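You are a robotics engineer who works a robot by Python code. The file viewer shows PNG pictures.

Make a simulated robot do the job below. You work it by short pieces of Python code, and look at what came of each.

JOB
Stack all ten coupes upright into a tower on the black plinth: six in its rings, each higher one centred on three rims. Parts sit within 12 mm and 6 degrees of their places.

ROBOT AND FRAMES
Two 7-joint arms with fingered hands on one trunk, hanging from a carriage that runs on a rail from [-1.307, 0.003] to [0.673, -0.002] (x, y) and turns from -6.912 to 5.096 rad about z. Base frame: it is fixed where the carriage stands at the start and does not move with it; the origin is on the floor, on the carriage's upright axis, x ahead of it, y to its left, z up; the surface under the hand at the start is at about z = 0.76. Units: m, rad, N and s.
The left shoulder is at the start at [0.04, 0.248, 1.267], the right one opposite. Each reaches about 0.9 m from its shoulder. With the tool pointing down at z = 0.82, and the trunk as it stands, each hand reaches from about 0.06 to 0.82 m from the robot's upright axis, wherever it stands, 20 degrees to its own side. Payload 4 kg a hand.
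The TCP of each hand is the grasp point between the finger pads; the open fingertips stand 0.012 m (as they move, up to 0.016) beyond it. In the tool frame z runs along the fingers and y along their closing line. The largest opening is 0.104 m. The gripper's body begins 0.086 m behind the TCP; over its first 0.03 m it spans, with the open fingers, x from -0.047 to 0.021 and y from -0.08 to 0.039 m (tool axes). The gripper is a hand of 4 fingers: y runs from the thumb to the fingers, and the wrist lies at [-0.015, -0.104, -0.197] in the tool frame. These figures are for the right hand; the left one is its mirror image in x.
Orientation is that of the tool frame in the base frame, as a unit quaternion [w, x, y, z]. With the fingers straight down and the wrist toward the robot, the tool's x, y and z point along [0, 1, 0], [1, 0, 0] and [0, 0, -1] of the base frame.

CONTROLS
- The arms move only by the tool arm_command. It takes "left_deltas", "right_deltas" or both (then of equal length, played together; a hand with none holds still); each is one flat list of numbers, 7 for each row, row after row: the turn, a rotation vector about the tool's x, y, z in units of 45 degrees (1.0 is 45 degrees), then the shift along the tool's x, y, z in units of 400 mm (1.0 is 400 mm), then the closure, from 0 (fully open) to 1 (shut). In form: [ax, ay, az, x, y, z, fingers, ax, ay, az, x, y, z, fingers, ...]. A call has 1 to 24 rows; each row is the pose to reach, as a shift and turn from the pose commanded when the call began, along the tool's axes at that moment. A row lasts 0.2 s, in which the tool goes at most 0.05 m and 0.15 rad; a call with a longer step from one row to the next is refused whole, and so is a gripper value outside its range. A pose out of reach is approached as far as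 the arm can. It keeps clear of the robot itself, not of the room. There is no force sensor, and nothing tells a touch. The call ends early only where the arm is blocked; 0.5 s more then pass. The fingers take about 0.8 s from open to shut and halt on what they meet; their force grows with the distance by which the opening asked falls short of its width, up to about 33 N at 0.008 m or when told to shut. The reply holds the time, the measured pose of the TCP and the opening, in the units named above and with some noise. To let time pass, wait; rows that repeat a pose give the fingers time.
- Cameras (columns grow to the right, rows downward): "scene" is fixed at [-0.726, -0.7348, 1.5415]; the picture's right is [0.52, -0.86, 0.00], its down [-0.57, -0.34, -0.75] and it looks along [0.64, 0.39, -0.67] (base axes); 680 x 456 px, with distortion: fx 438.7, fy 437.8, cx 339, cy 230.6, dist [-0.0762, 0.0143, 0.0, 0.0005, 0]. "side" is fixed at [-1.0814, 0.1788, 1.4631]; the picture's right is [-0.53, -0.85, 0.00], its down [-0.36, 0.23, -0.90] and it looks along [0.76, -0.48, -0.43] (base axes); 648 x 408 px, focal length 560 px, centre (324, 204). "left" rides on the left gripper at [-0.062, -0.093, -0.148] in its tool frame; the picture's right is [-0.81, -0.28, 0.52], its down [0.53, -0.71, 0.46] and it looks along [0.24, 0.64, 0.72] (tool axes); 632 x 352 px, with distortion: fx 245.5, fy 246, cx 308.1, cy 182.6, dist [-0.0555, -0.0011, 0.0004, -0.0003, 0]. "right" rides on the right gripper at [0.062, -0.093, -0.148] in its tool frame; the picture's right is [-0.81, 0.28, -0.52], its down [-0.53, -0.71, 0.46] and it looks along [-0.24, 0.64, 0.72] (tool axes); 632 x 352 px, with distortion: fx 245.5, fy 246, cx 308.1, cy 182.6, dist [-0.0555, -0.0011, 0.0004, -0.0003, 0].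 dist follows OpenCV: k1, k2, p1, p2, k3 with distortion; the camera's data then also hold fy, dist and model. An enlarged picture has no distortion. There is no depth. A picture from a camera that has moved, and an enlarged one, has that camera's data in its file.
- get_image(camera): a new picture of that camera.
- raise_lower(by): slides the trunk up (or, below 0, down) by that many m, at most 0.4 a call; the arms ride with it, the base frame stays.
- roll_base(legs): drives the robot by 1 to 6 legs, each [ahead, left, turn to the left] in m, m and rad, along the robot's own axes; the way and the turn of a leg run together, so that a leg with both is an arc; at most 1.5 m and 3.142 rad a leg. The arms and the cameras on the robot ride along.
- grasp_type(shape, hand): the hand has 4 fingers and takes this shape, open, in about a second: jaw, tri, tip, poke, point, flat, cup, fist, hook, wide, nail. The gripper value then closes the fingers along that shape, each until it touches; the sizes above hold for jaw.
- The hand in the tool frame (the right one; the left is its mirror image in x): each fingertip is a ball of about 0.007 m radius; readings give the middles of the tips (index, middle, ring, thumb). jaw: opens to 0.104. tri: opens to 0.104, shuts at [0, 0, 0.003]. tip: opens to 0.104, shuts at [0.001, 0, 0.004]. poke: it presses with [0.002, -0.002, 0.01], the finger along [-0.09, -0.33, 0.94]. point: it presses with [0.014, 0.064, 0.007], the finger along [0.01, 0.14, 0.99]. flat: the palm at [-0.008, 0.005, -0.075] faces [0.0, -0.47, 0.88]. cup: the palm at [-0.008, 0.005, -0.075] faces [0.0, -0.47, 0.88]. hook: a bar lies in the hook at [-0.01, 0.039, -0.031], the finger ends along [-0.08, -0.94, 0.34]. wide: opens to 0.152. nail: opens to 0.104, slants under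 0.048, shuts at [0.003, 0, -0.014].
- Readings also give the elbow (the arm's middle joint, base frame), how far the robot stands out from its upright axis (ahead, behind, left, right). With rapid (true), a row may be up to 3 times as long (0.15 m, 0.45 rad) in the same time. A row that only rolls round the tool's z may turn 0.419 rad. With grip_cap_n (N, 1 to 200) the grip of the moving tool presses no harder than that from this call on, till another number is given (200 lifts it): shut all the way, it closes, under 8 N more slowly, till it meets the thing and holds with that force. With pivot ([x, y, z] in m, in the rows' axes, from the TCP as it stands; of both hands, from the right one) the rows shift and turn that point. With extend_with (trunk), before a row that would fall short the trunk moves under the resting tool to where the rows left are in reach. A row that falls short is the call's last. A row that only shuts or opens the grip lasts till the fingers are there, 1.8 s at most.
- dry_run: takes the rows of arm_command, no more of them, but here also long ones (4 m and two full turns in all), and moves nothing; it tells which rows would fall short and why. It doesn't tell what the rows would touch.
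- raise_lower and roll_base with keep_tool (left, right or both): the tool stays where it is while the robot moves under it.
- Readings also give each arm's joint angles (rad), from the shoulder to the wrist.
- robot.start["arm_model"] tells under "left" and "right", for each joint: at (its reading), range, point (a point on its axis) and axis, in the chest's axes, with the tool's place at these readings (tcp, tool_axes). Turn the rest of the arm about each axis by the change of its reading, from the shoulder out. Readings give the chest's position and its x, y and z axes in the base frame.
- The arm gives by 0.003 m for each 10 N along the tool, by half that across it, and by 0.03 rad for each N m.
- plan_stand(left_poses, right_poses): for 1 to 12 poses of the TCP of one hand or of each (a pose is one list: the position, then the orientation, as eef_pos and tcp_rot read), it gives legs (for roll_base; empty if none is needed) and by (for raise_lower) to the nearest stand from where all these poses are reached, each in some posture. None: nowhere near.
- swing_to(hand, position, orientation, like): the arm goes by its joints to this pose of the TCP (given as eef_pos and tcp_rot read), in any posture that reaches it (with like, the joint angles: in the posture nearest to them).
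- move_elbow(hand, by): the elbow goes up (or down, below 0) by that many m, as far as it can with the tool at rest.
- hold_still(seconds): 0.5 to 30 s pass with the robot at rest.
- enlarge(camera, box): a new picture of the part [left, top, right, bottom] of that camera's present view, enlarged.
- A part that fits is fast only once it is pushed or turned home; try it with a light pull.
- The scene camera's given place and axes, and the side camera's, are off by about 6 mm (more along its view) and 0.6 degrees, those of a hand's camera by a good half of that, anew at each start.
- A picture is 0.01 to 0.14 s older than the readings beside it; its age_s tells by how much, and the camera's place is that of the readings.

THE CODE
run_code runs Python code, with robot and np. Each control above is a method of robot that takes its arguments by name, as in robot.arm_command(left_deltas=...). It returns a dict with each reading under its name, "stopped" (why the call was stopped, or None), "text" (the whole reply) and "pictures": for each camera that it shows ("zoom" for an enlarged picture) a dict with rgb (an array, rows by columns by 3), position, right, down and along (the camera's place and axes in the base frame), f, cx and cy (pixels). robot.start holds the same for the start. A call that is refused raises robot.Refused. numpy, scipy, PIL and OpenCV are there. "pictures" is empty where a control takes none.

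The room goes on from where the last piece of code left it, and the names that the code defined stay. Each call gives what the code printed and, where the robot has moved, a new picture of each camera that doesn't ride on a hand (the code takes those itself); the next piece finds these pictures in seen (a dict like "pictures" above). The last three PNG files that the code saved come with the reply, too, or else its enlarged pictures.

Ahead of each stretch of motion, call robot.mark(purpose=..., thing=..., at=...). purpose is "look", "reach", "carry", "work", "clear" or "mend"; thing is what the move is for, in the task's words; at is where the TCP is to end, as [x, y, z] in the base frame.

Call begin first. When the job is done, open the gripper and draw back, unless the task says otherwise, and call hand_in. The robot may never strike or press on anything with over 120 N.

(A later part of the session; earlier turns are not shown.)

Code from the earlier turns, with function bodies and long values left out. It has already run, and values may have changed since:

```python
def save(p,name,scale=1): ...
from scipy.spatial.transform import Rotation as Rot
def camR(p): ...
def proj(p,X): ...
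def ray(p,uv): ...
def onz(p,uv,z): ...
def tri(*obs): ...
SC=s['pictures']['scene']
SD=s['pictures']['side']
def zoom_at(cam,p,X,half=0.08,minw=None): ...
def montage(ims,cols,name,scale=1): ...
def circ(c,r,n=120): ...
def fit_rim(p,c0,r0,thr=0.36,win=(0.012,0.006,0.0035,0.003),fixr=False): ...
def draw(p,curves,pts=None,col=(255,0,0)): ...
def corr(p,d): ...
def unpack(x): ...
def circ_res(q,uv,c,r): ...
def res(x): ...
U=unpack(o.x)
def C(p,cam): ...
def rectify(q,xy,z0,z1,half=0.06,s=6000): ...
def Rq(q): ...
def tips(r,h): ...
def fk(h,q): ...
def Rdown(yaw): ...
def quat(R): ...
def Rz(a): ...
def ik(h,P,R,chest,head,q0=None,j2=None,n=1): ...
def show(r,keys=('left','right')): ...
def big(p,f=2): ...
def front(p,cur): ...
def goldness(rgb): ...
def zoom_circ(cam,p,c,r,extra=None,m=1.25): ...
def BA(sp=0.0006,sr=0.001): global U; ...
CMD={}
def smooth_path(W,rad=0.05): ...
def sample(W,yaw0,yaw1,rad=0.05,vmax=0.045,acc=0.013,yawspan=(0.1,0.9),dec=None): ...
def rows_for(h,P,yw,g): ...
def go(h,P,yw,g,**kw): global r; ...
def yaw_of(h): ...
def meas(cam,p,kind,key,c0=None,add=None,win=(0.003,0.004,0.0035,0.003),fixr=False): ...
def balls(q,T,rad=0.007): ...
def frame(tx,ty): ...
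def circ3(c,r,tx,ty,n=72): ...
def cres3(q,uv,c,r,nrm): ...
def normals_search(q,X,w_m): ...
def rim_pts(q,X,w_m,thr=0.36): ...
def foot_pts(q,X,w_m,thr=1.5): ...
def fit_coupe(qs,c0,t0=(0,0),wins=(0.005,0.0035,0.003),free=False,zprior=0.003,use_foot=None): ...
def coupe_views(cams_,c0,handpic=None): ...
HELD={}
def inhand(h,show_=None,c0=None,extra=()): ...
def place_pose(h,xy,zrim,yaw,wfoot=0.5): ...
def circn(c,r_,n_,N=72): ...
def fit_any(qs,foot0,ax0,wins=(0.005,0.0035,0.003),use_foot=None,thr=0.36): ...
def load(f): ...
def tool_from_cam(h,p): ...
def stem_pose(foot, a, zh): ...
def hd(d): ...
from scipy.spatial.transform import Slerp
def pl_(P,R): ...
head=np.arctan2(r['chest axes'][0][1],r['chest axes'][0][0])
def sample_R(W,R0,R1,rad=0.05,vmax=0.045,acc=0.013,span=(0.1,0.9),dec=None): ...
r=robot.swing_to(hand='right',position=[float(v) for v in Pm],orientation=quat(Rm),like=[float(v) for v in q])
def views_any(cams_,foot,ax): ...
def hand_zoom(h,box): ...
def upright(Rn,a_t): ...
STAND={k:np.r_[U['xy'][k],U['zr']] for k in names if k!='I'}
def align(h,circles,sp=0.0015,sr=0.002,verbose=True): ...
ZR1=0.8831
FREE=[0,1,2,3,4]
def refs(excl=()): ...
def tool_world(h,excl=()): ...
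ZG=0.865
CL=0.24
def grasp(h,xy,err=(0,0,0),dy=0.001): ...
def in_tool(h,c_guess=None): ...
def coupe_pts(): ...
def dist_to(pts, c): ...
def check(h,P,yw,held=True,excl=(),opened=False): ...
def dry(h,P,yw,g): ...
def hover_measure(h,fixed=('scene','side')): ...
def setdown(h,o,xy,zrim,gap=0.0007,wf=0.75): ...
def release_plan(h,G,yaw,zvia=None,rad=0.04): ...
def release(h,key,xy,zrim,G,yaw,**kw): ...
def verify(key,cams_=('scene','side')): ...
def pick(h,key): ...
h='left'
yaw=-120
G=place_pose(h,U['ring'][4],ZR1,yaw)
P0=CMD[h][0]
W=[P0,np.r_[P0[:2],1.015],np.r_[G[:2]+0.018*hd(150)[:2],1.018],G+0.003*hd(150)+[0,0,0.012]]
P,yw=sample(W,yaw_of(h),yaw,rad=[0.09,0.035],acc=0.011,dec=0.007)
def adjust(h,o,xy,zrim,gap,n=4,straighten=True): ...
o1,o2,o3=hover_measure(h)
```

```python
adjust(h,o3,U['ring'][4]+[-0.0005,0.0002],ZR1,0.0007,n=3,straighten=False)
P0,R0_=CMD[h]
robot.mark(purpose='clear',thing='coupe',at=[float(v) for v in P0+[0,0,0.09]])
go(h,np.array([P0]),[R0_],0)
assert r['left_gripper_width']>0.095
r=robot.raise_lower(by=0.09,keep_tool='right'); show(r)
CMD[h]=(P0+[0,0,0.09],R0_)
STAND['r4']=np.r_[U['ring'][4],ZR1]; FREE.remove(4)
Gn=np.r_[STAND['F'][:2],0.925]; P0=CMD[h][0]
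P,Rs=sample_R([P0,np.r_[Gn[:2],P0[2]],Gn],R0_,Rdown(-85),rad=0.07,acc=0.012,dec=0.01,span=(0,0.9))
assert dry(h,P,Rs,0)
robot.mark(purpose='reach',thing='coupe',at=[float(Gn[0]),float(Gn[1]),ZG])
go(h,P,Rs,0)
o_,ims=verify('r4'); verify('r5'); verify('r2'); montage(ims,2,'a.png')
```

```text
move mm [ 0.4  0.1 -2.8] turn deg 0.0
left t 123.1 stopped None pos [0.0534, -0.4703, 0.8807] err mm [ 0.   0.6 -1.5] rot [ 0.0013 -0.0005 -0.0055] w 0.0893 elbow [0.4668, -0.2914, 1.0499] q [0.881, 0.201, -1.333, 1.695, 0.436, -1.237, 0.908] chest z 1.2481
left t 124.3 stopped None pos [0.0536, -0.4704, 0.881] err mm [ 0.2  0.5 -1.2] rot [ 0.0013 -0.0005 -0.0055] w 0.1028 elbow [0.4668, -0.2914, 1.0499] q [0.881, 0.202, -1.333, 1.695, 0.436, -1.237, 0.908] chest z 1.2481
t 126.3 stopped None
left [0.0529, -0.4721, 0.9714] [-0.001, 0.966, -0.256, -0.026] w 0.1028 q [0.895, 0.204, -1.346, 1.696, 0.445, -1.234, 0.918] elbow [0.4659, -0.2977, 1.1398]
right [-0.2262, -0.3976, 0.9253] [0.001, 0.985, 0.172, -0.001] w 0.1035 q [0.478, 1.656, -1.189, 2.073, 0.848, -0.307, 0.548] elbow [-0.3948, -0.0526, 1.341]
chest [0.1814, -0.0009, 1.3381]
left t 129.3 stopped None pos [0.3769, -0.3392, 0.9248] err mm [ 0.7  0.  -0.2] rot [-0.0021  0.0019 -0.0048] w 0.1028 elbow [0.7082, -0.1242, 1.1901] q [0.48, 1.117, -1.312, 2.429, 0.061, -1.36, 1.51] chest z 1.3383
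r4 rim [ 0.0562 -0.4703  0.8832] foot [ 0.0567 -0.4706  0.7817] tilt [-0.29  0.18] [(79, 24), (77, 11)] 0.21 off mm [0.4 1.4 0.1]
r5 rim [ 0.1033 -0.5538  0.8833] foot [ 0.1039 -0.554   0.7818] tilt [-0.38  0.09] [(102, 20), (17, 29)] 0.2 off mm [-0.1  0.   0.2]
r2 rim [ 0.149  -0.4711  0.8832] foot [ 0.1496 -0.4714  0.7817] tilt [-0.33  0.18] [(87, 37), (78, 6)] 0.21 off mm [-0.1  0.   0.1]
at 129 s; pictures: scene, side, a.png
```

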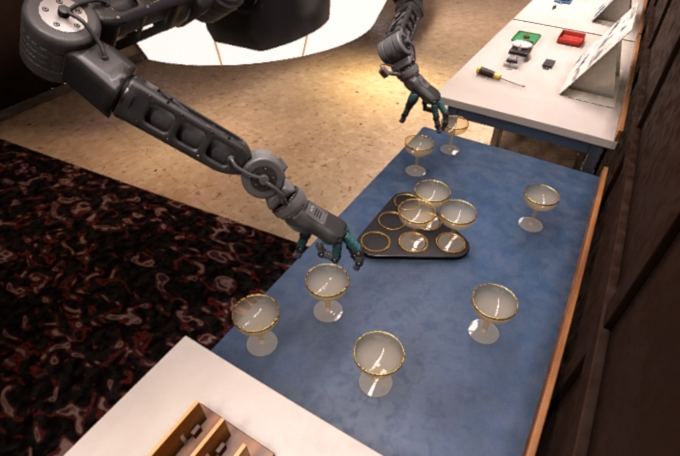

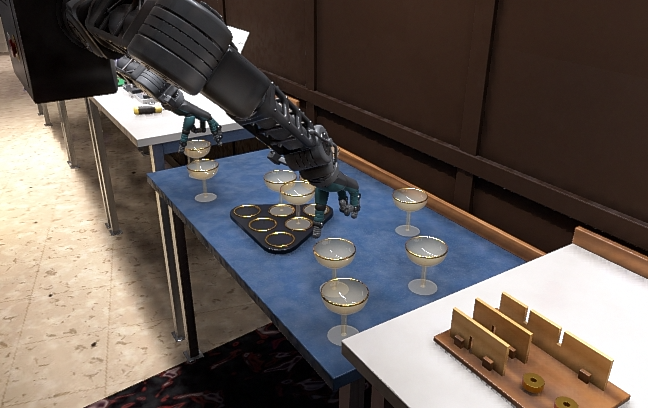

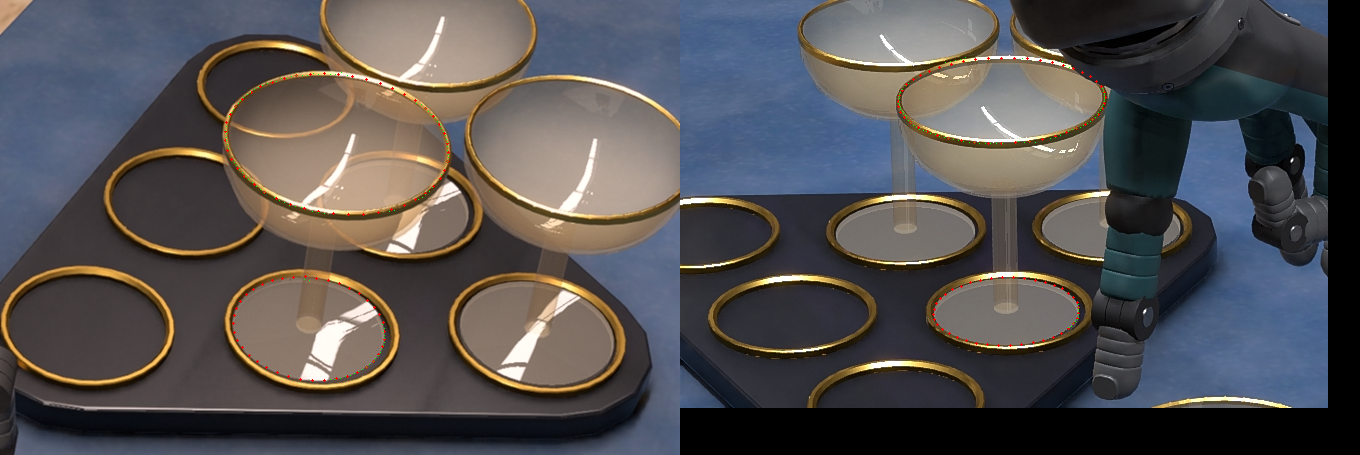

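```python
STAND['r4']=np.array([0.0562,-0.4703,ZR1])
h='right'; z=pick(h,'B')
TGT=U['ring'][1]+[0,0.0007]; yaw=0; G=place_pose(h,TGT,ZR1,yaw); P0=CMD[h][0]
W=[P0,np.r_[P0[:2],0.92],np.r_[0.0,-0.335,0.922],np.r_[G[:2]+0.035*hd(95)[:2],0.92],G+0.003*hd(90)+[0,0,0.010]]
P,yw=sample(W,yaw_of(h),yaw,rad=[0.035,0.06,0.03],acc=0.009,dec=0.006,yawspan=(0.05,0.8)); print(len(P),G)
cl=check(h,P,yw); assert min(cl.values())>=7 and dry(h,P,yw,CL)
robot.mark(purpose='carry',thing='coupe',at=[float(v) for v in G])
go(h,P,yw,CL)
o1,o2,o3=hover_measure(h); print('target',TGT,ZR1)
```

```text
TCP error mm: camera [ 1.3 -0.6 -0. ] reading [-0.4 -0.5  0.9] [(73, 73)] 0.07
right t 131.7 stopped None pos [-0.2257, -0.3957, 0.8644] err mm [ 0.6  1.4 -0.2] rot [-0.0016 -0.0023  0.0033] w 0.0854 elbow [-0.3898, -0.0721, 1.2991] q [0.433, 1.525, -1.237, 1.943, 0.616, -0.255, 0.705] chest z 1.3383
[[0.0097, 0.0482, 0.0045], [-0.0092, 0.0503, 0.004], [-0.025, -0.0073, -0.06], [0.0004, -0.0499, 0.003]]
right in tool mm: rim [-0.67 -0.27 -2.57] foot [ 0.15 -1.06 98.93] [(58, 85)] 0.1
19 [ 0.104  -0.3891  0.8804]
clearance mm {'r2': 8, 'r4': 8}
right t 135.9 stopped None pos [0.105, -0.3872, 0.8906] err mm [ 1.  -1.1  0.2] rot [-0.0014 -0.0042  0.0028] w 0.0851 elbow [-0.2865, -0.2051, 1.1547] q [0.677, 0.82, -1.232, 1.908, 1.307, -0.901, -0.702] chest z 1.3381
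align right d mm/mrad [ 1.3 -0.2  1.   1.2 -0.2  1.3] [32, 49, 77, 46, 27, 27] med 0.21
 hand cam: rim [ 0.1068 -0.3887  0.8908] foot [ 0.1056 -0.3889  0.7893] tilt [0.7  0.13] [(36, 67)] 0.27 | in tool [-1.3  0.5 -0. ] [ -1.4  -0.9 101.5]
 fixed   : rim [ 0.1052 -0.3881  0.8926] foot [ 0.1056 -0.3884  0.7911] tilt [-0.25  0.19] [(61, 71), (53, 73)] 0.22
 all     : rim [ 0.1052 -0.3882  0.8927] foot [ 0.1054 -0.3884  0.7912] tilt [-0.12  0.11] [(39, 66), (62, 71), (51, 71)] 0.25
target [ 0.1033 -0.3894] 0.8831
at 136 s; pictures: scene, side, a.png
```

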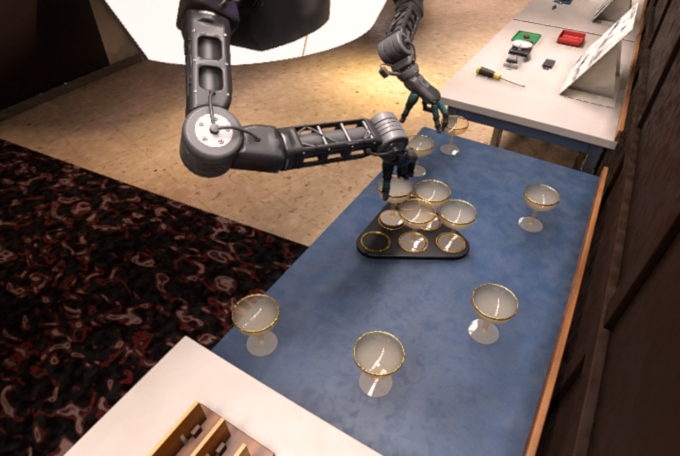

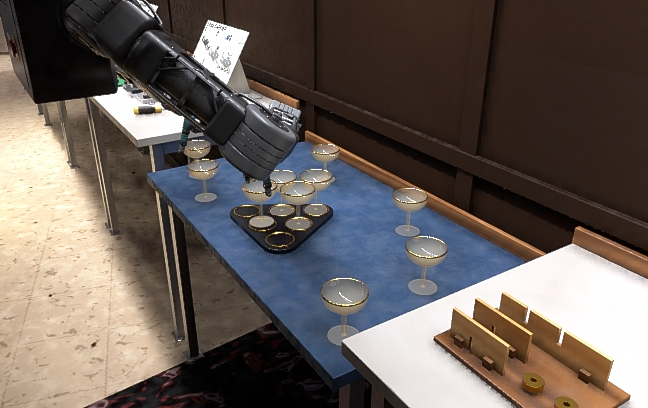

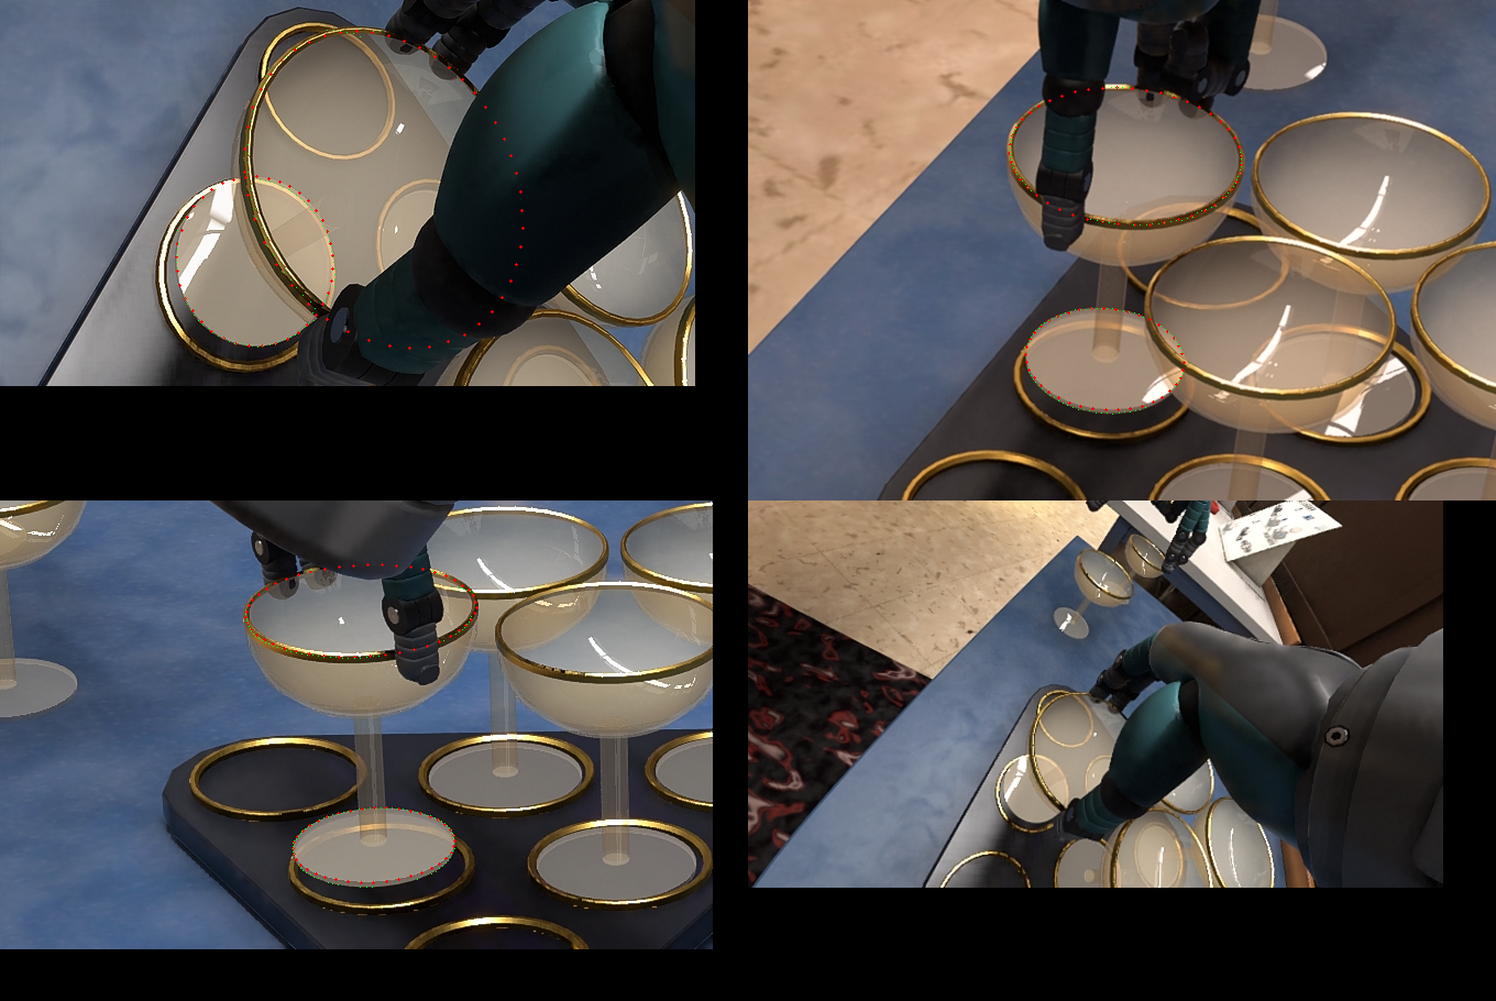

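```python
def yaws(Rs): return np.degrees(np.unwrap([np.arctan2(R[1,1],R[0,1]) for R in Rs]))
def leave_plan(h,G,yaw,zv,rad2=0.06):
    P0,R0_=CMD[h]
    W=[P0,np.r_[P0[:2],zv],np.r_[G[:2],max(zv,G[2]+0.02)],G]
    L=sum(np.linalg.norm(np.diff(W,axis=0),axis=1))
    P,Rs=sample_R(W,R0_,Rdown(yaw),rad=[min(0.04,zv-P0[2]-0.025),rad2],acc=0.012,dec=0.01,span=(0.04/L,0.92))
    return np.vstack([P0,P]),[R0_]+Rs
def finish(h,o,key,xy,zrim,G,yaw,zv,straighten=True,n=4,gap=0.0007,rad2=0.06):
    STAND[key]=np.r_[xy,zrim]
    P,Rs=leave_plan(h,G,yaw,zv,rad2); cl=check(h,P[1:],yaws(Rs[1:]),held=False,opened=True,excl=[key])
    assert len(P)<=24 and min(list(cl.values())+[99])>=15 and dry(h,P,Rs,0)
    adjust(h,o,xy,zrim,gap,n=n,straighten=straighten)
    P,Rs=leave_plan(h,G,yaw,zv,rad2)
    robot.mark(purpose='clear',thing='coupe',at=[float(v) for v in G])
    go(h,P,Rs,0)
def survey(keys):
    ims=None
    for k in keys:
        o_,im=verify(k); ims=ims or im
        if np.abs(o_['rim']-STAND[k]).max()<0.003 and o_['n'][0][0]>40: STAND[k][:2]=o_['rim'][:2]
    montage(ims,2,'a.png')
finish(h,o3,'r1',TGT,ZR1,np.r_[STAND['A'][:2],0.925],-100,0.945,straighten=False); FREE.remove(1)
survey(['r1','r4','r2'])
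```

```text
clearance mm {'A': 45, 'r2': 24, 'r4': 31}
move mm [-2.1 -1.  -8.9] turn deg 0.0
right t 136.9 stopped None pos [0.102, -0.3868, 0.8819] err mm [0.1 0.3 0.4] rot [-0.0014 -0.0042  0.0028] w 0.0851 elbow [-0.2849, -0.2025, 1.1534] q [0.665, 0.817, -1.236, 1.885, 1.309, -0.887, -0.724] chest z 1.3381
right t 142.3 stopped None pos [-0.3664, -0.326, 0.9246] err mm [ 1.6 -0.6 -0.4] rot [ 0.0022  0.0018 -0.0023] w 0.0987 elbow [-0.3867, 0.0054, 1.3907] q [0.73, 1.895, -1.602, 2.037, 0.244, -0.255, 1.461] chest z 1.3383
r1 rim [ 0.1022 -0.3894  0.8832] foot [ 0.1028 -0.3896  0.7817] tilt [-0.34  0.1 ] [(84, 11), (50, 8)] 0.15 off mm [-1.2 -0.   0.1]
r4 rim [ 0.0559 -0.4705  0.8834] foot [ 0.0564 -0.4706  0.7819] tilt [-0.28  0.01] [(69, 23), (0, 14)] 0.14 off mm [-0.3 -0.2  0.3]
r2 rim [ 0.1494 -0.4711  0.8829] foot [ 0.1498 -0.4712  0.7814] tilt [-0.22  0.09] [(90, 41), (0, 8)] 0.15 off mm [ 0.3  0.  -0.2]
at 142 s; pictures: scene, side, a.png
```

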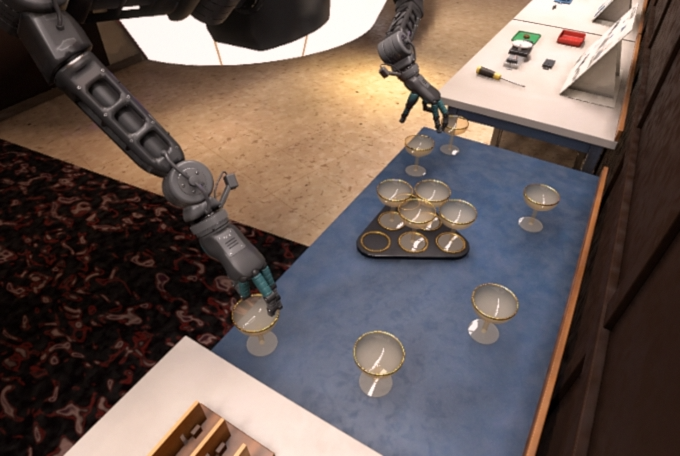

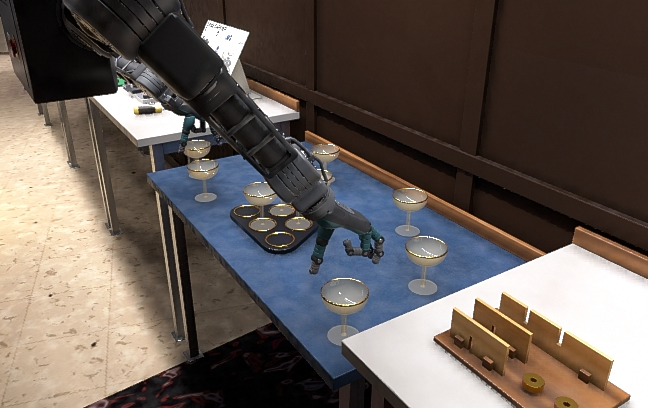

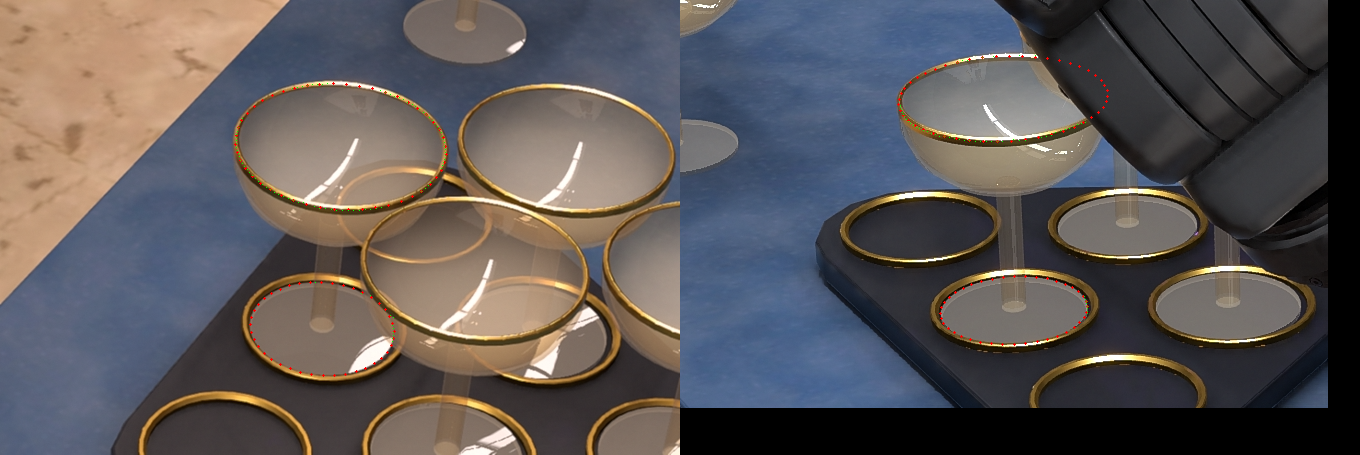

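```python
print('white table corner',tri((C(SC,'scene'),(186,336.5)),(C(SD,'side'),(342,341))))
h='left'; z=pick(h,'F')
TGT=U['ring'][0]+[0.0,0.0003]; yaw=-60; G=place_pose(h,TGT,ZR1,yaw); P0=CMD[h][0]
W=[P0,np.r_[P0[:2],0.918],np.r_[G[:2]+0.03*hd(25)[:2],0.918],G+0.003*hd(30)+[0,0,0.010]]
P,yw=sample(W,yaw_of(h),yaw,rad=[0.035,0.03],acc=0.008,dec=0.006,yawspan=(0.05,0.8)); print(len(P),G)
cl=check(h,P,yw); assert min(cl.values())>=7 and dry(h,P,yw,CL)
robot.mark(purpose='carry',thing='coupe',at=[float(v) for v in G])
go(h,P,yw,CL)
o1,o2,o3=hover_measure(h); print('target',TGT,ZR1)
```

```text
white table corner (array([-0.4753, -0.2469,  0.8604]), [0.0002819622912262417, 0.00028196229122610245])
TCP error mm: camera [-0.3  0.2  0.1] reading [ 1.  -0.1 -0.2] [(74, 80)] 0.08
left t 144.7 stopped None pos [0.3767, -0.3405, 0.865] err mm [ 0.6 -0.5 -0. ] rot [-0.0022  0.0039 -0.0048] w 0.0877 elbow [0.6956, -0.1208, 1.1706] q [0.428, 1.052, -1.375, 2.267, -0.054, -1.257, 1.562] chest z 1.3395
[[-0.0089, 0.0497, 0.0049], [0.0088, 0.05, 0.0039], [0.0242, -0.0076, -0.059], [0.0005, -0.0492, 0.0025]]
left in tool mm: rim [-0.11  0.65 -3.  ] foot [ 0.41  0.9  98.5 ] [(62, 74)] 0.1
12 [ 0.1973 -0.3892  0.8804]
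clearance mm {'r2': 9, 'r1': 9}
left t 147.6 stopped None pos [0.201, -0.389, 0.8892] err mm [ 1.1 -1.3 -1.2] rot [-0.0033 -0.003  -0.0003] w 0.087 elbow [0.5033, -0.2022, 1.0626] q [0.52, 0.316, -1.325, 1.897, -0.058, -1.871, 1.754] chest z 1.3364
align left d mm/mrad [-1.4  0.1 -0.7  0.3 -0.7 -0.2] [54, 57, 78, 67, 73, 64] med 0.17
 hand cam: rim [ 0.2002 -0.3877  0.893 ] foot [ 0.2011 -0.3885  0.7915] tilt [-0.52  0.44] [(53, 51)] 0.09 | in tool [-0.2 -0.  -3. ] [ 0.4  0.7 98.5]
 fixed   : rim [ 0.1998 -0.3882  0.8925] foot [ 0.2015 -0.3888  0.791 ] tilt [-0.91  0.34] [(90, 59), (57, 68)] 0.17
 all     : rim [ 0.2002 -0.3881  0.8923] foot [ 0.2016 -0.3887  0.7908] tilt [-0.79  0.34] [(53, 56), (91, 60), (56, 68)] 0.2
target [ 0.1979 -0.3898] 0.8831
at 148 s; pictures: scene, side, a.png
```

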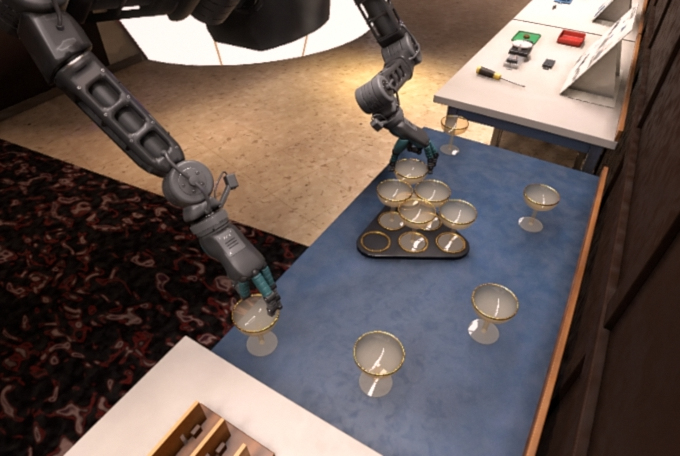

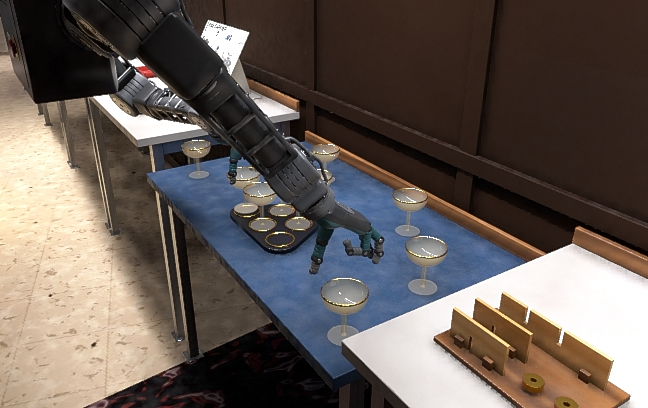

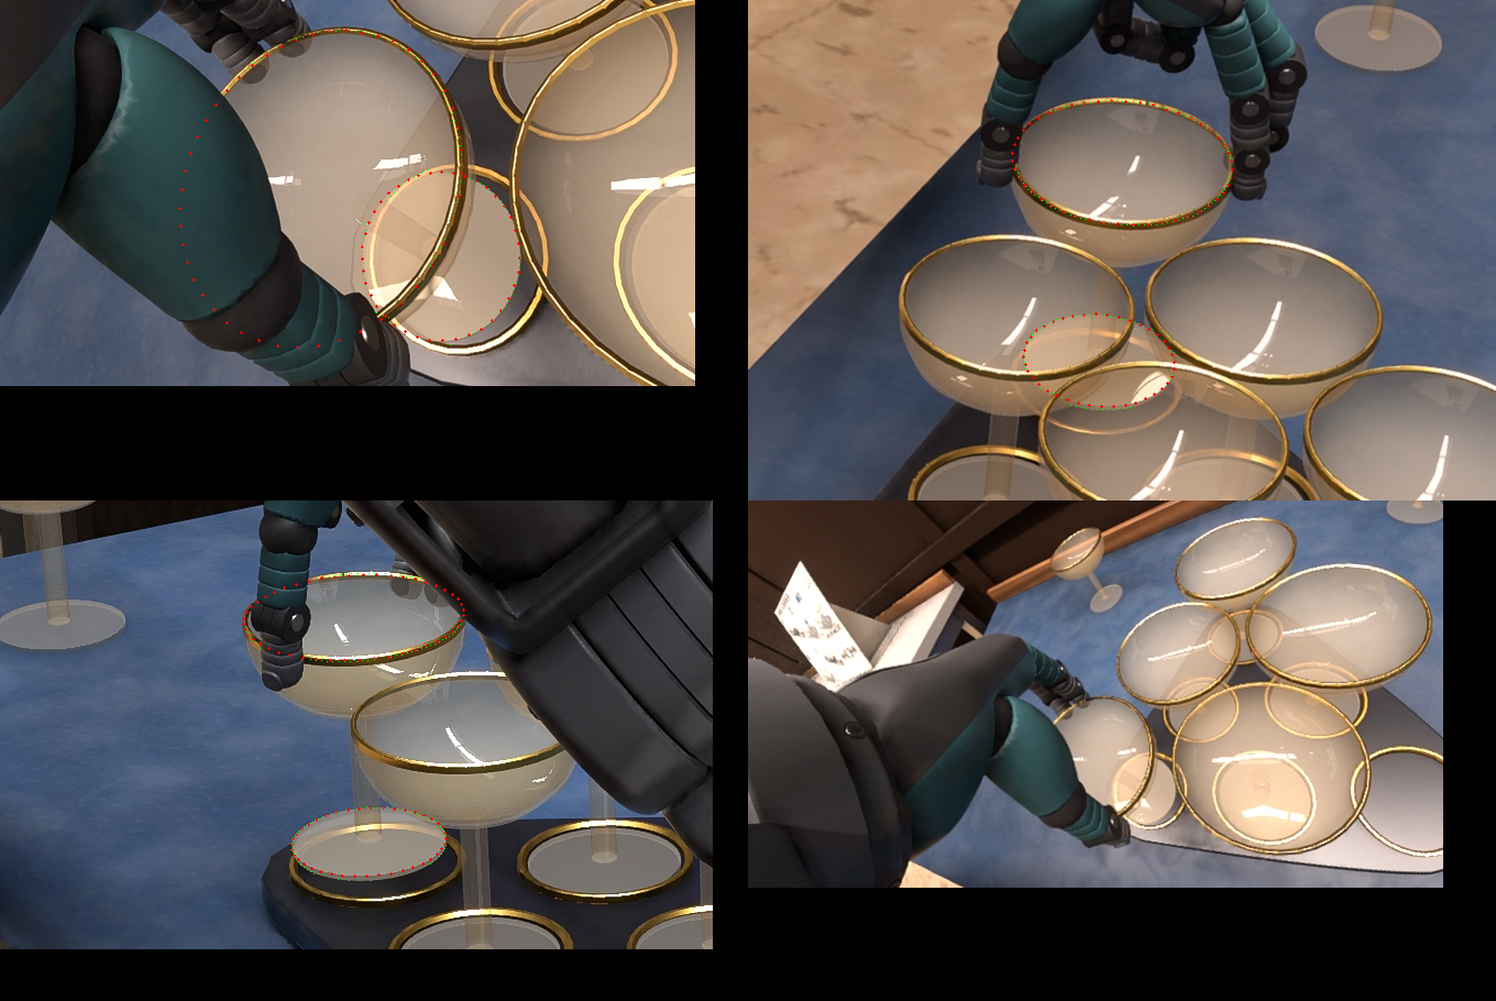

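```python
finish(h,o3,'r0',TGT,ZR1,np.r_[STAND['J'][:2],0.925],-100,0.945); FREE.remove(0)
survey(['r0','r1','r2'])
```

```text
clearance mm {'J': 45, 'r2': 24, 'r1': 33}
move mm [-2.3 -1.7 -8.5] turn deg 0.86
left t 148.6 stopped None pos [0.1976, -0.3891, 0.881] err mm [ 0.   0.3 -0.9] rot [-0.0037  0.0008 -0.0003] w 0.087 elbow [0.5016, -0.2003, 1.0615] q [0.511, 0.314, -1.319, 1.878, -0.054, -1.841, 1.759] chest z 1.3364
left t 152.4 stopped None pos [0.3056, -0.713, 0.9242] err mm [ 1.7 -0.3 -0.8] rot [-0.0002 -0.002  -0.0003] w 0.1029 elbow [0.508, -0.3065, 1.1747] q [0.974, 0.328, -1.101, 1.026, 0.653, -0.897, 0.536] chest z 1.3391
r0 rim [ 0.1973 -0.3891  0.8833] foot [ 0.1981 -0.3892  0.7818] tilt [-0.44  0.09] [(91, 59), (85, 9)] 0.17 off mm [-0.5  0.7  0.2]
r1 rim [ 0.1021 -0.3894  0.8832] foot [ 0.1027 -0.3895  0.7817] tilt [-0.33  0.09] [(68, 17), (58, 7)] 0.19 off mm [-0.1  0.   0.1]
r2 rim [ 0.1492 -0.4711  0.8831] foot [ 0.1495 -0.4713  0.7816] tilt [-0.18  0.11] [(90, 44), (0, 14)] 0.18 off mm [-0.2 -0.  -0. ]
at 152 s; pictures: scene, side, a.png
```

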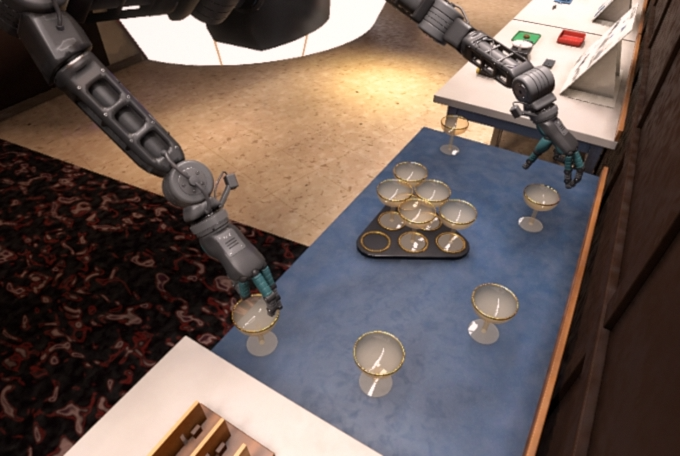

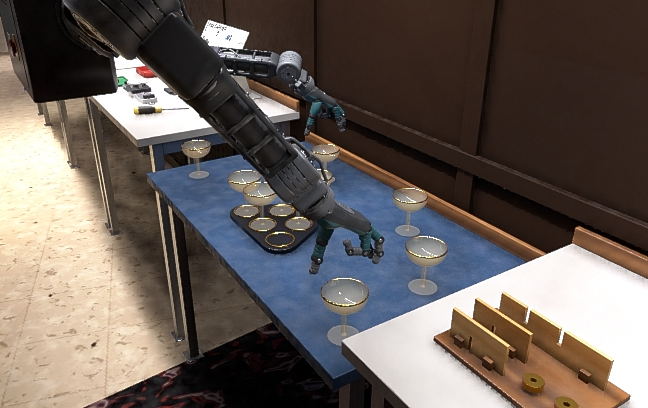

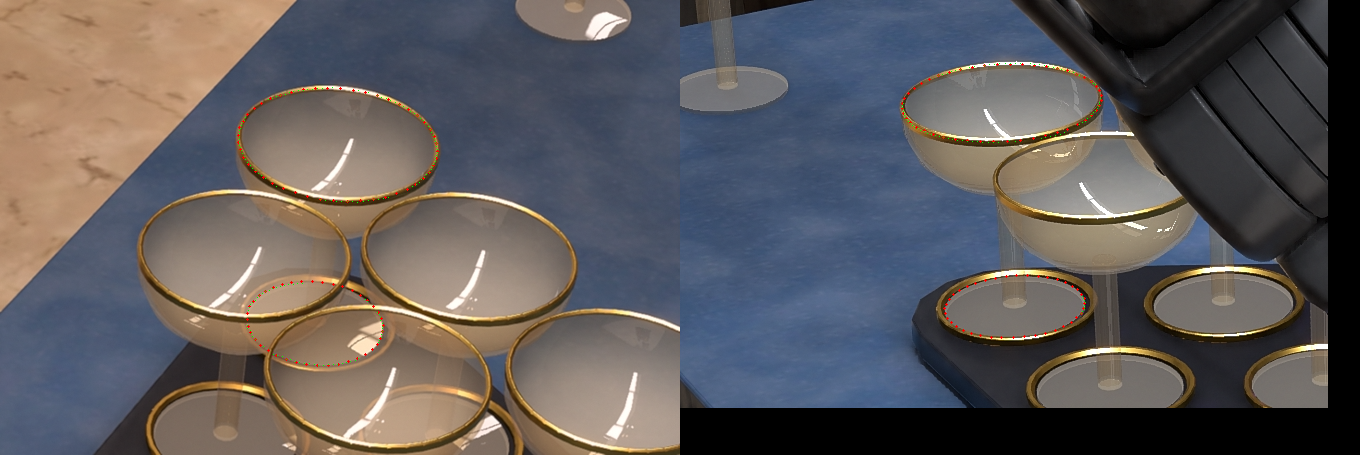

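```python
h='right'; z=pick(h,'A')
TGT=U['ring'][3]+[-0.0008,0.0005]; yaw=-120; G=place_pose(h,TGT,ZR1,yaw); P0=CMD[h][0]
W=[P0,np.r_[P0[:2],0.918],np.r_[G[:2]+0.03*hd(160)[:2],0.918],G+0.003*hd(150)+[0,0,0.010]]
P,yw=sample(W,yaw_of(h),yaw,rad=[0.04,0.035],acc=0.008,dec=0.005,yawspan=(0.05,0.8)); print(len(P),G)
cl=check(h,P,yw); assert min(cl.values())>=7 and dry(h,P,yw,CL)
robot.mark(purpose='carry',thing='coupe',at=[float(v) for v in G])
go(h,P,yw,CL)
o1,o2,o3=hover_measure(h); print('target',TGT,ZR1)
```

```text
TCP error mm: camera [ 2.  -0.4  0.3] reading [ 1.6 -0.4 -0.3] [(74, 79)] 0.07
right t 154.8 stopped None pos [-0.3703, -0.3255, 0.8642] err mm [-0.4  0.2 -0.7] rot [ 0.0043  0.0036 -0.0023] w 0.0839 elbow [-0.3955, -0.0136, 1.3482] q [0.949, 1.752, -1.899, 1.897, -0.07, -0.26, 1.723] chest z 1.3391
[[0.0096, 0.0486, 0.0039], [-0.0085, 0.0486, 0.0035], [-0.0245, -0.007, -0.0604], [0.0009, -0.05, 0.0039]]
right in tool mm: rim [ 0.2   0.12 -2.18] foot [ 0.47 -0.69 99.32] [(59, 78)] 0.09
17 [ 0.0075 -0.3894  0.8804]
clearance mm {'r4': 9, 'r1': 9}
right t 158.7 stopped None pos [0.0054, -0.3879, 0.8902] err mm [ 0.5 -0.  -0.2] rot [ 0.0019 -0.0005  0.0003] w 0.0825 elbow [-0.2889, -0.2228, 1.1796] q [0.853, 0.845, -1.644, 2.175, 0.225, -1.634, 2.0] chest z 1.3376
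align right d mm/mrad [ 1.7  1.9 -1.1  1.   0.6 -1.7] [60, 81, 78, 75, 63] med 0.18
 hand cam: rim [ 0.0061 -0.3876  0.8929] foot [ 0.0067 -0.3877  0.7914] tilt [-0.3   0.08] [(47, 41)] 0.11 | in tool [ 0.4 -0.3 -2.3] [ 1.  -0.7 99.2]
 fixed   : rim [ 0.006  -0.3882  0.8921] foot [ 0.0067 -0.3882  0.7906] tilt [-0.37  0.  ] [(42, 62), (76, 80)] 0.27
 all     : rim [ 0.0059 -0.3881  0.8922] foot [ 0.0066 -0.3881  0.7907] tilt [-0.38 -0.01] [(47, 42), (42, 61), (73, 80)] 0.25
target [ 0.008  -0.3893] 0.8831
at 159 s; pictures: scene, side, a.png
```

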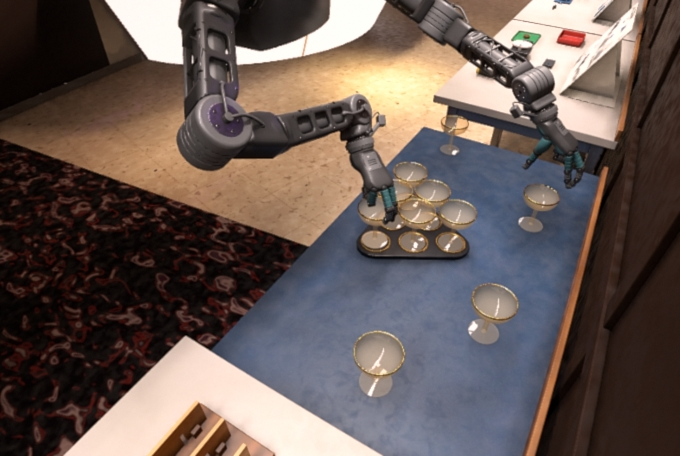

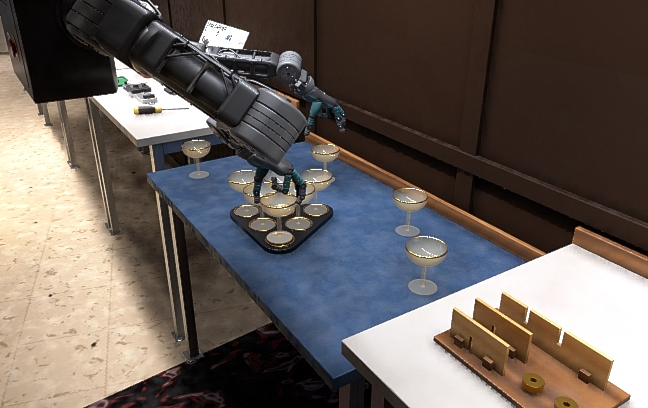

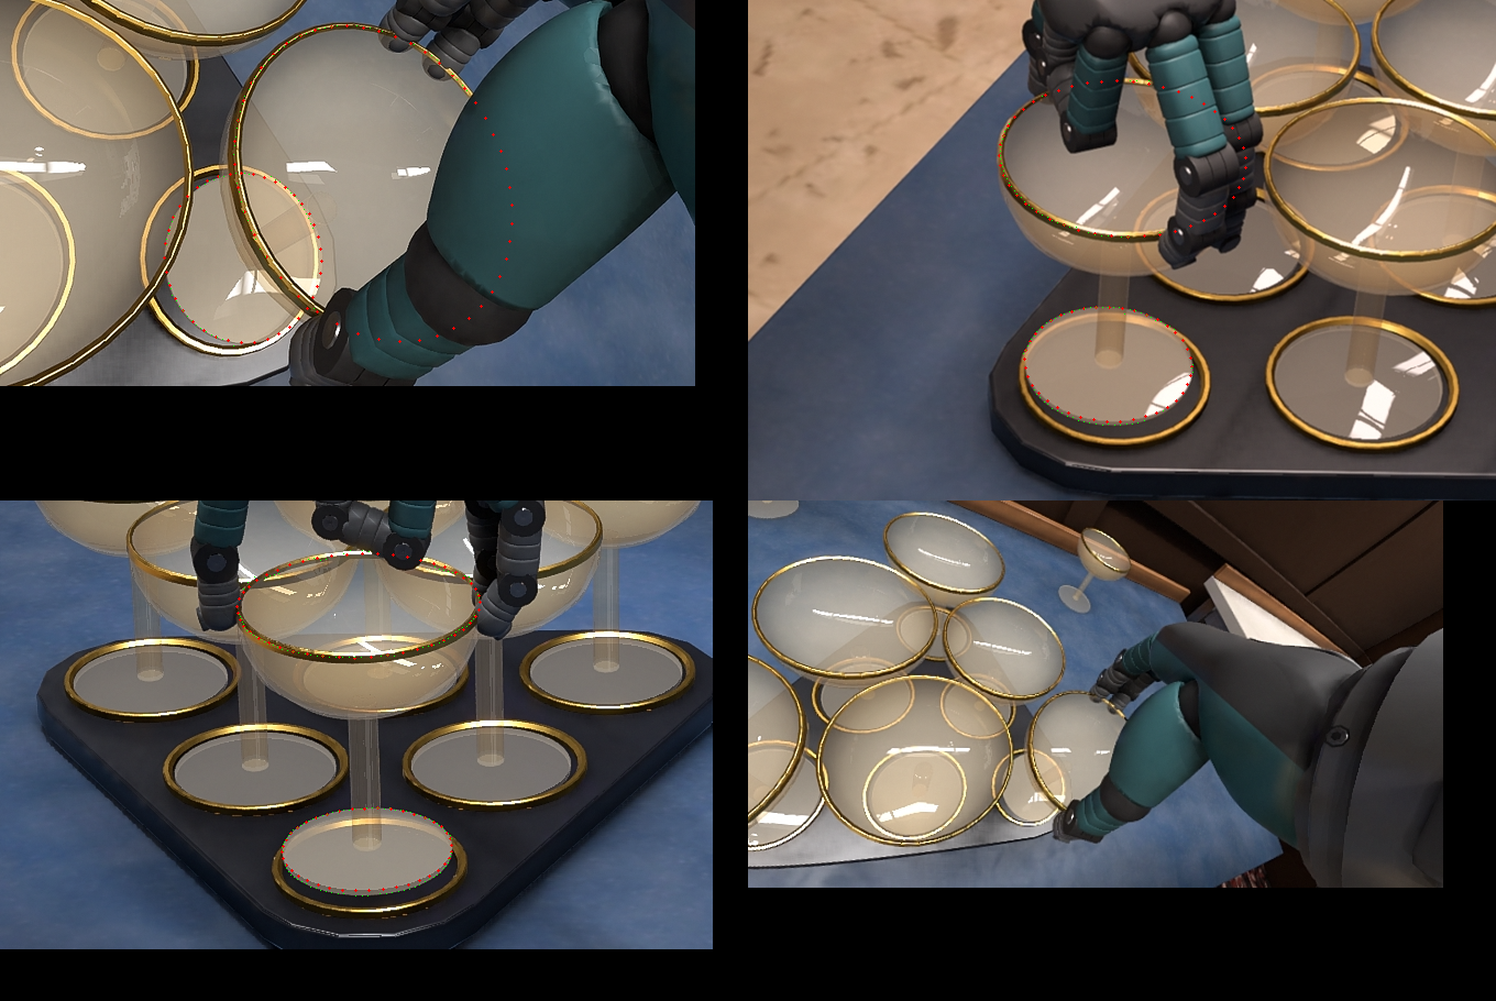

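```python
finish(h,o3,'r3',TGT,ZR1,np.r_[STAND['D'][:2],0.925],-90,0.945,straighten=False); FREE.remove(3)
survey(['r3','r0','r1','r2','r4','r5'])
chest=np.array(r['chest position'])
T={'T1':np.mean([STAND[k][:2] for k in('r5','r2','r4')],0),'T2':np.mean([STAND[k][:2] for k in('r0','r1','r2')],0),'T3':np.mean([STAND[k][:2] for k in('r1','r3','r4')],0)}
print(T,[np.linalg.norm(T[a]-T[b]).round(4) for a,b in(('T1','T2'),('T1','T3'),('T2','T3'))]); print({k:(STAND['r%d'%k][:2]-U['ring'][k]).round(4)*1000 for k in range(6)})
ctr=np.mean(list(T.values()),0)
for hh,k,xy,z,yaw in (('left','T2',T['T2'],1.02,-105),('left','T2',T['T2'],1.02,-60),('left','T1',T['T1'],1.02,-180),('left','T1',T['T1'],1.02,-110),('left','T3',T['T3'],1.02,-120),('right','T3',T['T3'],1.02,-75),('right','T3',T['T3'],1.02,-120),('right','T2',T['T2'],1.02,-60),('right','top',ctr,1.15,-55),('right','top',ctr,1.15,-30),('left','top',ctr,1.15,-130)):
    q,e,el=ik(hh,np.r_[xy,z],Rdown(yaw),chest,head,np.array([0.8,0.5,-1.1,1.8,0.5,-1.2,0.8])); print(hh,k,yaw,q.round(2),round(e,4),el.round(3))
```

```text
clearance mm {'D': 45, 'r4': 24, 'r1': 32}
move mm [ 1.6 -1.2 -8.4] turn deg 0.0
right t 159.8 stopped None pos [0.0075, -0.3886, 0.8825] err mm [1.  0.5 0.5] rot [ 0.0044  0.0009 -0.0016] w 0.0831 elbow [-0.2842, -0.2195, 1.1751] q [0.841, 0.834, -1.649, 2.152, 0.213, -1.62, 2.004] chest z 1.3376
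right t 164.1 stopped None pos [-0.3233, -0.5671, 0.926] err mm [ 0.4 -0.5  1. ] rot [ 0.002  0.006 -0.002] w 0.1039 elbow [-0.3711, -0.1502, 1.2835] q [1.094, 1.285, -1.574, 1.454, 1.232, -0.473, 0.384] chest z 1.341
r3 rim [ 0.0082 -0.3889  0.8831] foot [ 0.0087 -0.3891  0.7816] tilt [-0.31  0.11] [(79, 12), (84, 9)] 0.17 off mm [0.2 0.4 0. ]
r0 rim [ 0.1974 -0.389   0.8833] foot [ 0.1982 -0.3893  0.7818] tilt [-0.45  0.12] [(91, 54), (80, 9)] 0.17 off mm [0.  0.  0.2]
r1 rim [ 0.1021 -0.3894  0.8832] foot [ 0.1025 -0.3895  0.7817] tilt [-0.2   0.09] [(65, 46), (71, 8)] 0.19 off mm [0.1 0.  0.1]
r2 rim [ 0.1492 -0.471   0.883 ] foot [ 0.1497 -0.4713  0.7815] tilt [-0.29  0.13] [(91, 40), (72, 59)] 0.21 off mm [-0.   0.  -0.1]
r4 rim [ 0.0561 -0.4704  0.8832] foot [ 0.0565 -0.4706  0.7817] tilt [-0.23  0.11] [(66, 25), (74, 15)] 0.2 off mm [0.2 0.1 0.1]
r5 rim [ 0.1032 -0.5538  0.8833] foot [ 0.104  -0.554   0.7818] tilt [-0.47  0.1 ] [(103, 26), (67, 9)] 0.15 off mm [-0.2  0.   0.2]
{'T1': array([ 0.1028, -0.4984]), 'T2': array([ 0.1496, -0.4165]), 'T3': array([ 0.0555, -0.4162])} [np.float64(0.0943), np.float64(0.0949), np.float64(0.0941)]
{0: array([-0.5,  1.1]), 1: array([-1.2,  0.7]), 2: array([-1.3,  0.9]), 3: array([-0.6,  0.9]), 4: array([0.3, 1.3]), 5: array([ 0.1, -0.2])}
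left T2 -105 [ 1.05  0.45 -1.48  2.11  0.47 -1.53  1.32] 0.0 [ 0.543 -0.305  1.192]
left T2 -60 [ 0.24 -0.17 -0.86  1.91 -0.62 -1.98  1.08] 0.0 [ 0.351 -0.132  1.039]
left T1 -180 [ 1.08  0.31 -1.26  1.49  1.42 -1.1  -0.56] 0.0 [ 0.503 -0.322  1.199]
left T1 -110 [ 1.11  0.3  -1.44  1.77  0.57 -1.34  1.12] 0.0 [ 0.496 -0.326  1.203]
left T3 -120 [ 1.1   0.22 -1.51  1.9   0.54 -1.38  1.14] 0.0 [ 0.473 -0.327  1.196]
right T3 -75 [ 0.73  0.95 -1.14  2.36  0.49 -1.35  1.05] 0.0 [-0.314 -0.192  1.192]
right T3 -120 [ 1.17  0.72 -1.59  2.26  0.58 -1.85  2.  ] 0.0 [-0.256 -0.285  1.237]
right T2 -60 [ 0.88  0.72 -1.29  2.24  0.55 -1.31  0.92] 0.0 [-0.257 -0.252  1.18 ]
right top -55 [ 1.33  0.9  -1.31  2.28  1.06 -1.25  0.78] 0.0 [-0.303 -0.262  1.296]
right top -30 [ 1.23  0.92 -1.18  2.17  1.36 -1.14  0.17] 0.0 [-0.306 -0.253  1.278]
left top -130 [ 1.49  0.41 -1.48  2.    1.02 -1.25  0.95] 0.0 [ 0.532 -0.347  1.32 ]
at 164 s; pictures: scene, side, a.png
```

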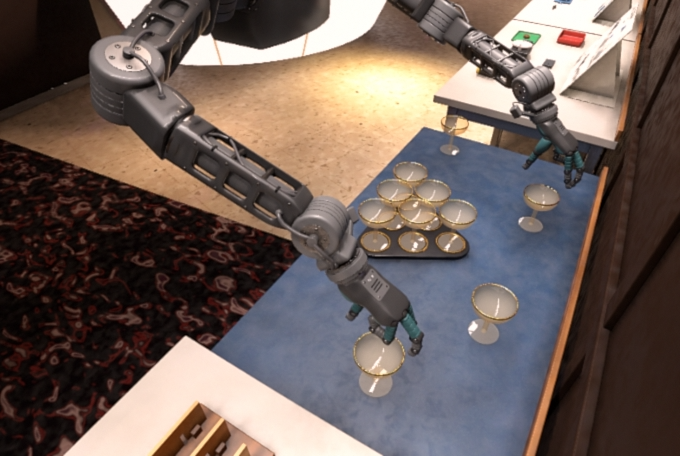

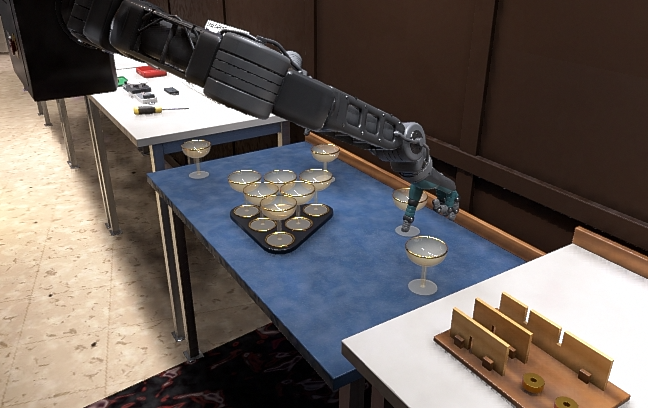

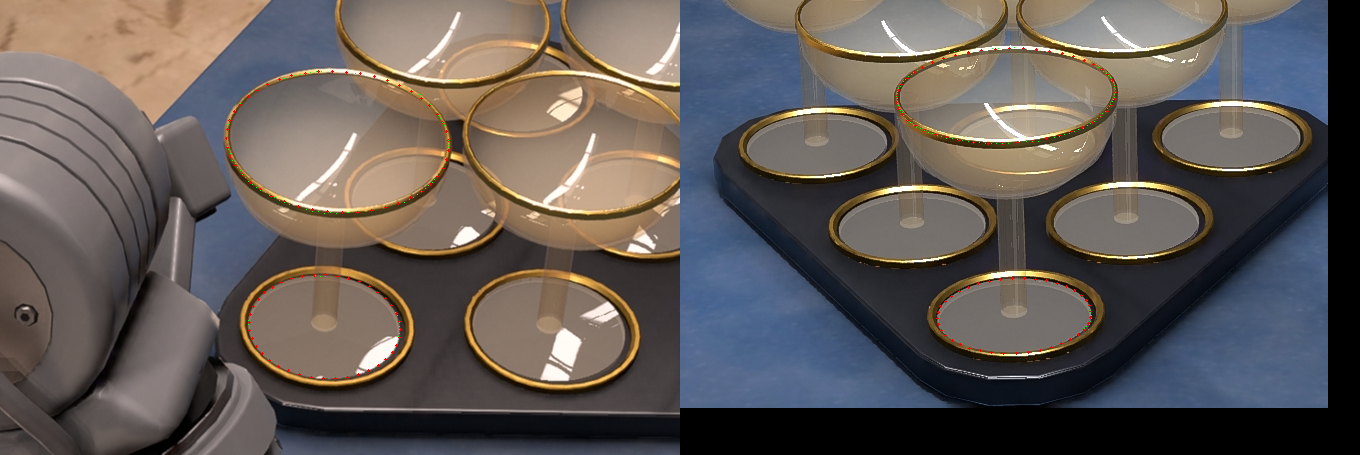

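```python
ZR2=ZR1+0.1057
h='left'; z=pick(h,'J')
TGT=T['T2']+[0.0002,0.0001]; yaw=-110; G=place_pose(h,TGT,ZR2,yaw); P0=CMD[h][0]
W=[P0,np.r_[P0[:2],1.02],np.r_[G[:2],1.025],G+[0,0,0.010]]
P,yw=sample(W,yaw_of(h),yaw,rad=[0.11,0.04],acc=0.009,dec=0.005,yawspan=(0.05,0.8)); print(len(P),G)
cl=check(h,P,yw); assert min(cl.values())>=8 and dry(h,P,yw,CL)
print(check(h,P[:-3],yw[:-3]))
robot.mark(purpose='carry',thing='coupe',at=[float(v) for v in G])
go(h,P,yw,CL)
o1,o2,o3=hover_measure(h); print('target',TGT,ZR2)
```

```text
TCP error mm: camera [0.7 1.4 0.6] reading [ 2.2 -0.5 -0.9] [(85, 84)] 0.08
left t 166.6 stopped None pos [0.3026, -0.7142, 0.8657] err mm [ 0.1 -0.1  0.7] rot [-0.0002 -0.002  -0.0003] w 0.0863 elbow [0.4804, -0.3104, 1.1599] q [0.946, 0.241, -1.141, 0.824, 0.653, -0.742, 0.506] chest z 1.3391
[[-0.0076, 0.0503, 0.0049], [0.0094, 0.0494, 0.0036], [0.025, -0.007, -0.0593], [-0.0009, -0.0493, 0.0029]]
left in tool mm: rim [ 0.84  0.38 -3.  ] foot [-0.24  1.29 98.49] [(55, 83)] 0.07
18 [ 0.1498 -0.4155  0.9861]
clearance mm {'r5': 46, 'r2': 9, 'r4': 33, 'r1': 9, 'r0': 9}
clearance mm {'r5': 46, 'r2': 29, 'r4': 43, 'r1': 29, 'r0': 29}
{'r5': 46, 'r2': 29, 'r4': 43, 'r1': 29, 'r0': 29}
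left t 170.5 stopped None pos [0.1485, -0.416, 0.995] err mm [-1.3 -0.5 -1.1] rot [-0.0036  0.0027 -0.0033] w 0.0857 elbow [0.542, -0.267, 1.1327] q [0.813, 0.442, -1.318, 2.091, 0.34, -1.497, 1.087] chest z 1.3366
align left d mm/mrad [-1.8  0.2 -0.3  0.6 -1.1 -0.5] [47, 22, 80, 48, 27, 80] med 0.17
 hand cam: rim [ 0.1504 -0.4165  0.9978] foot [ 0.1485 -0.4172  0.8963] tilt [1.02 0.42] [(47, 80)] 0.12 | in tool [ 0.8  0.2 -2.8] [-0.7  1.2 98.7]
 fixed   : rim [ 0.1495 -0.4166  0.9985] foot [ 0.1489 -0.4175  0.897 ] tilt [0.37 0.51] [(51, 66), (65, 81)] 0.16
 all     : rim [ 0.1497 -0.4165  0.9985] foot [ 0.1488 -0.4173  0.897 ] tilt [0.49 0.49] [(48, 79), (52, 63), (65, 80)] 0.24
target [ 0.1498 -0.4164] 0.9888
at 171 s; pictures: scene, side, a.png
```

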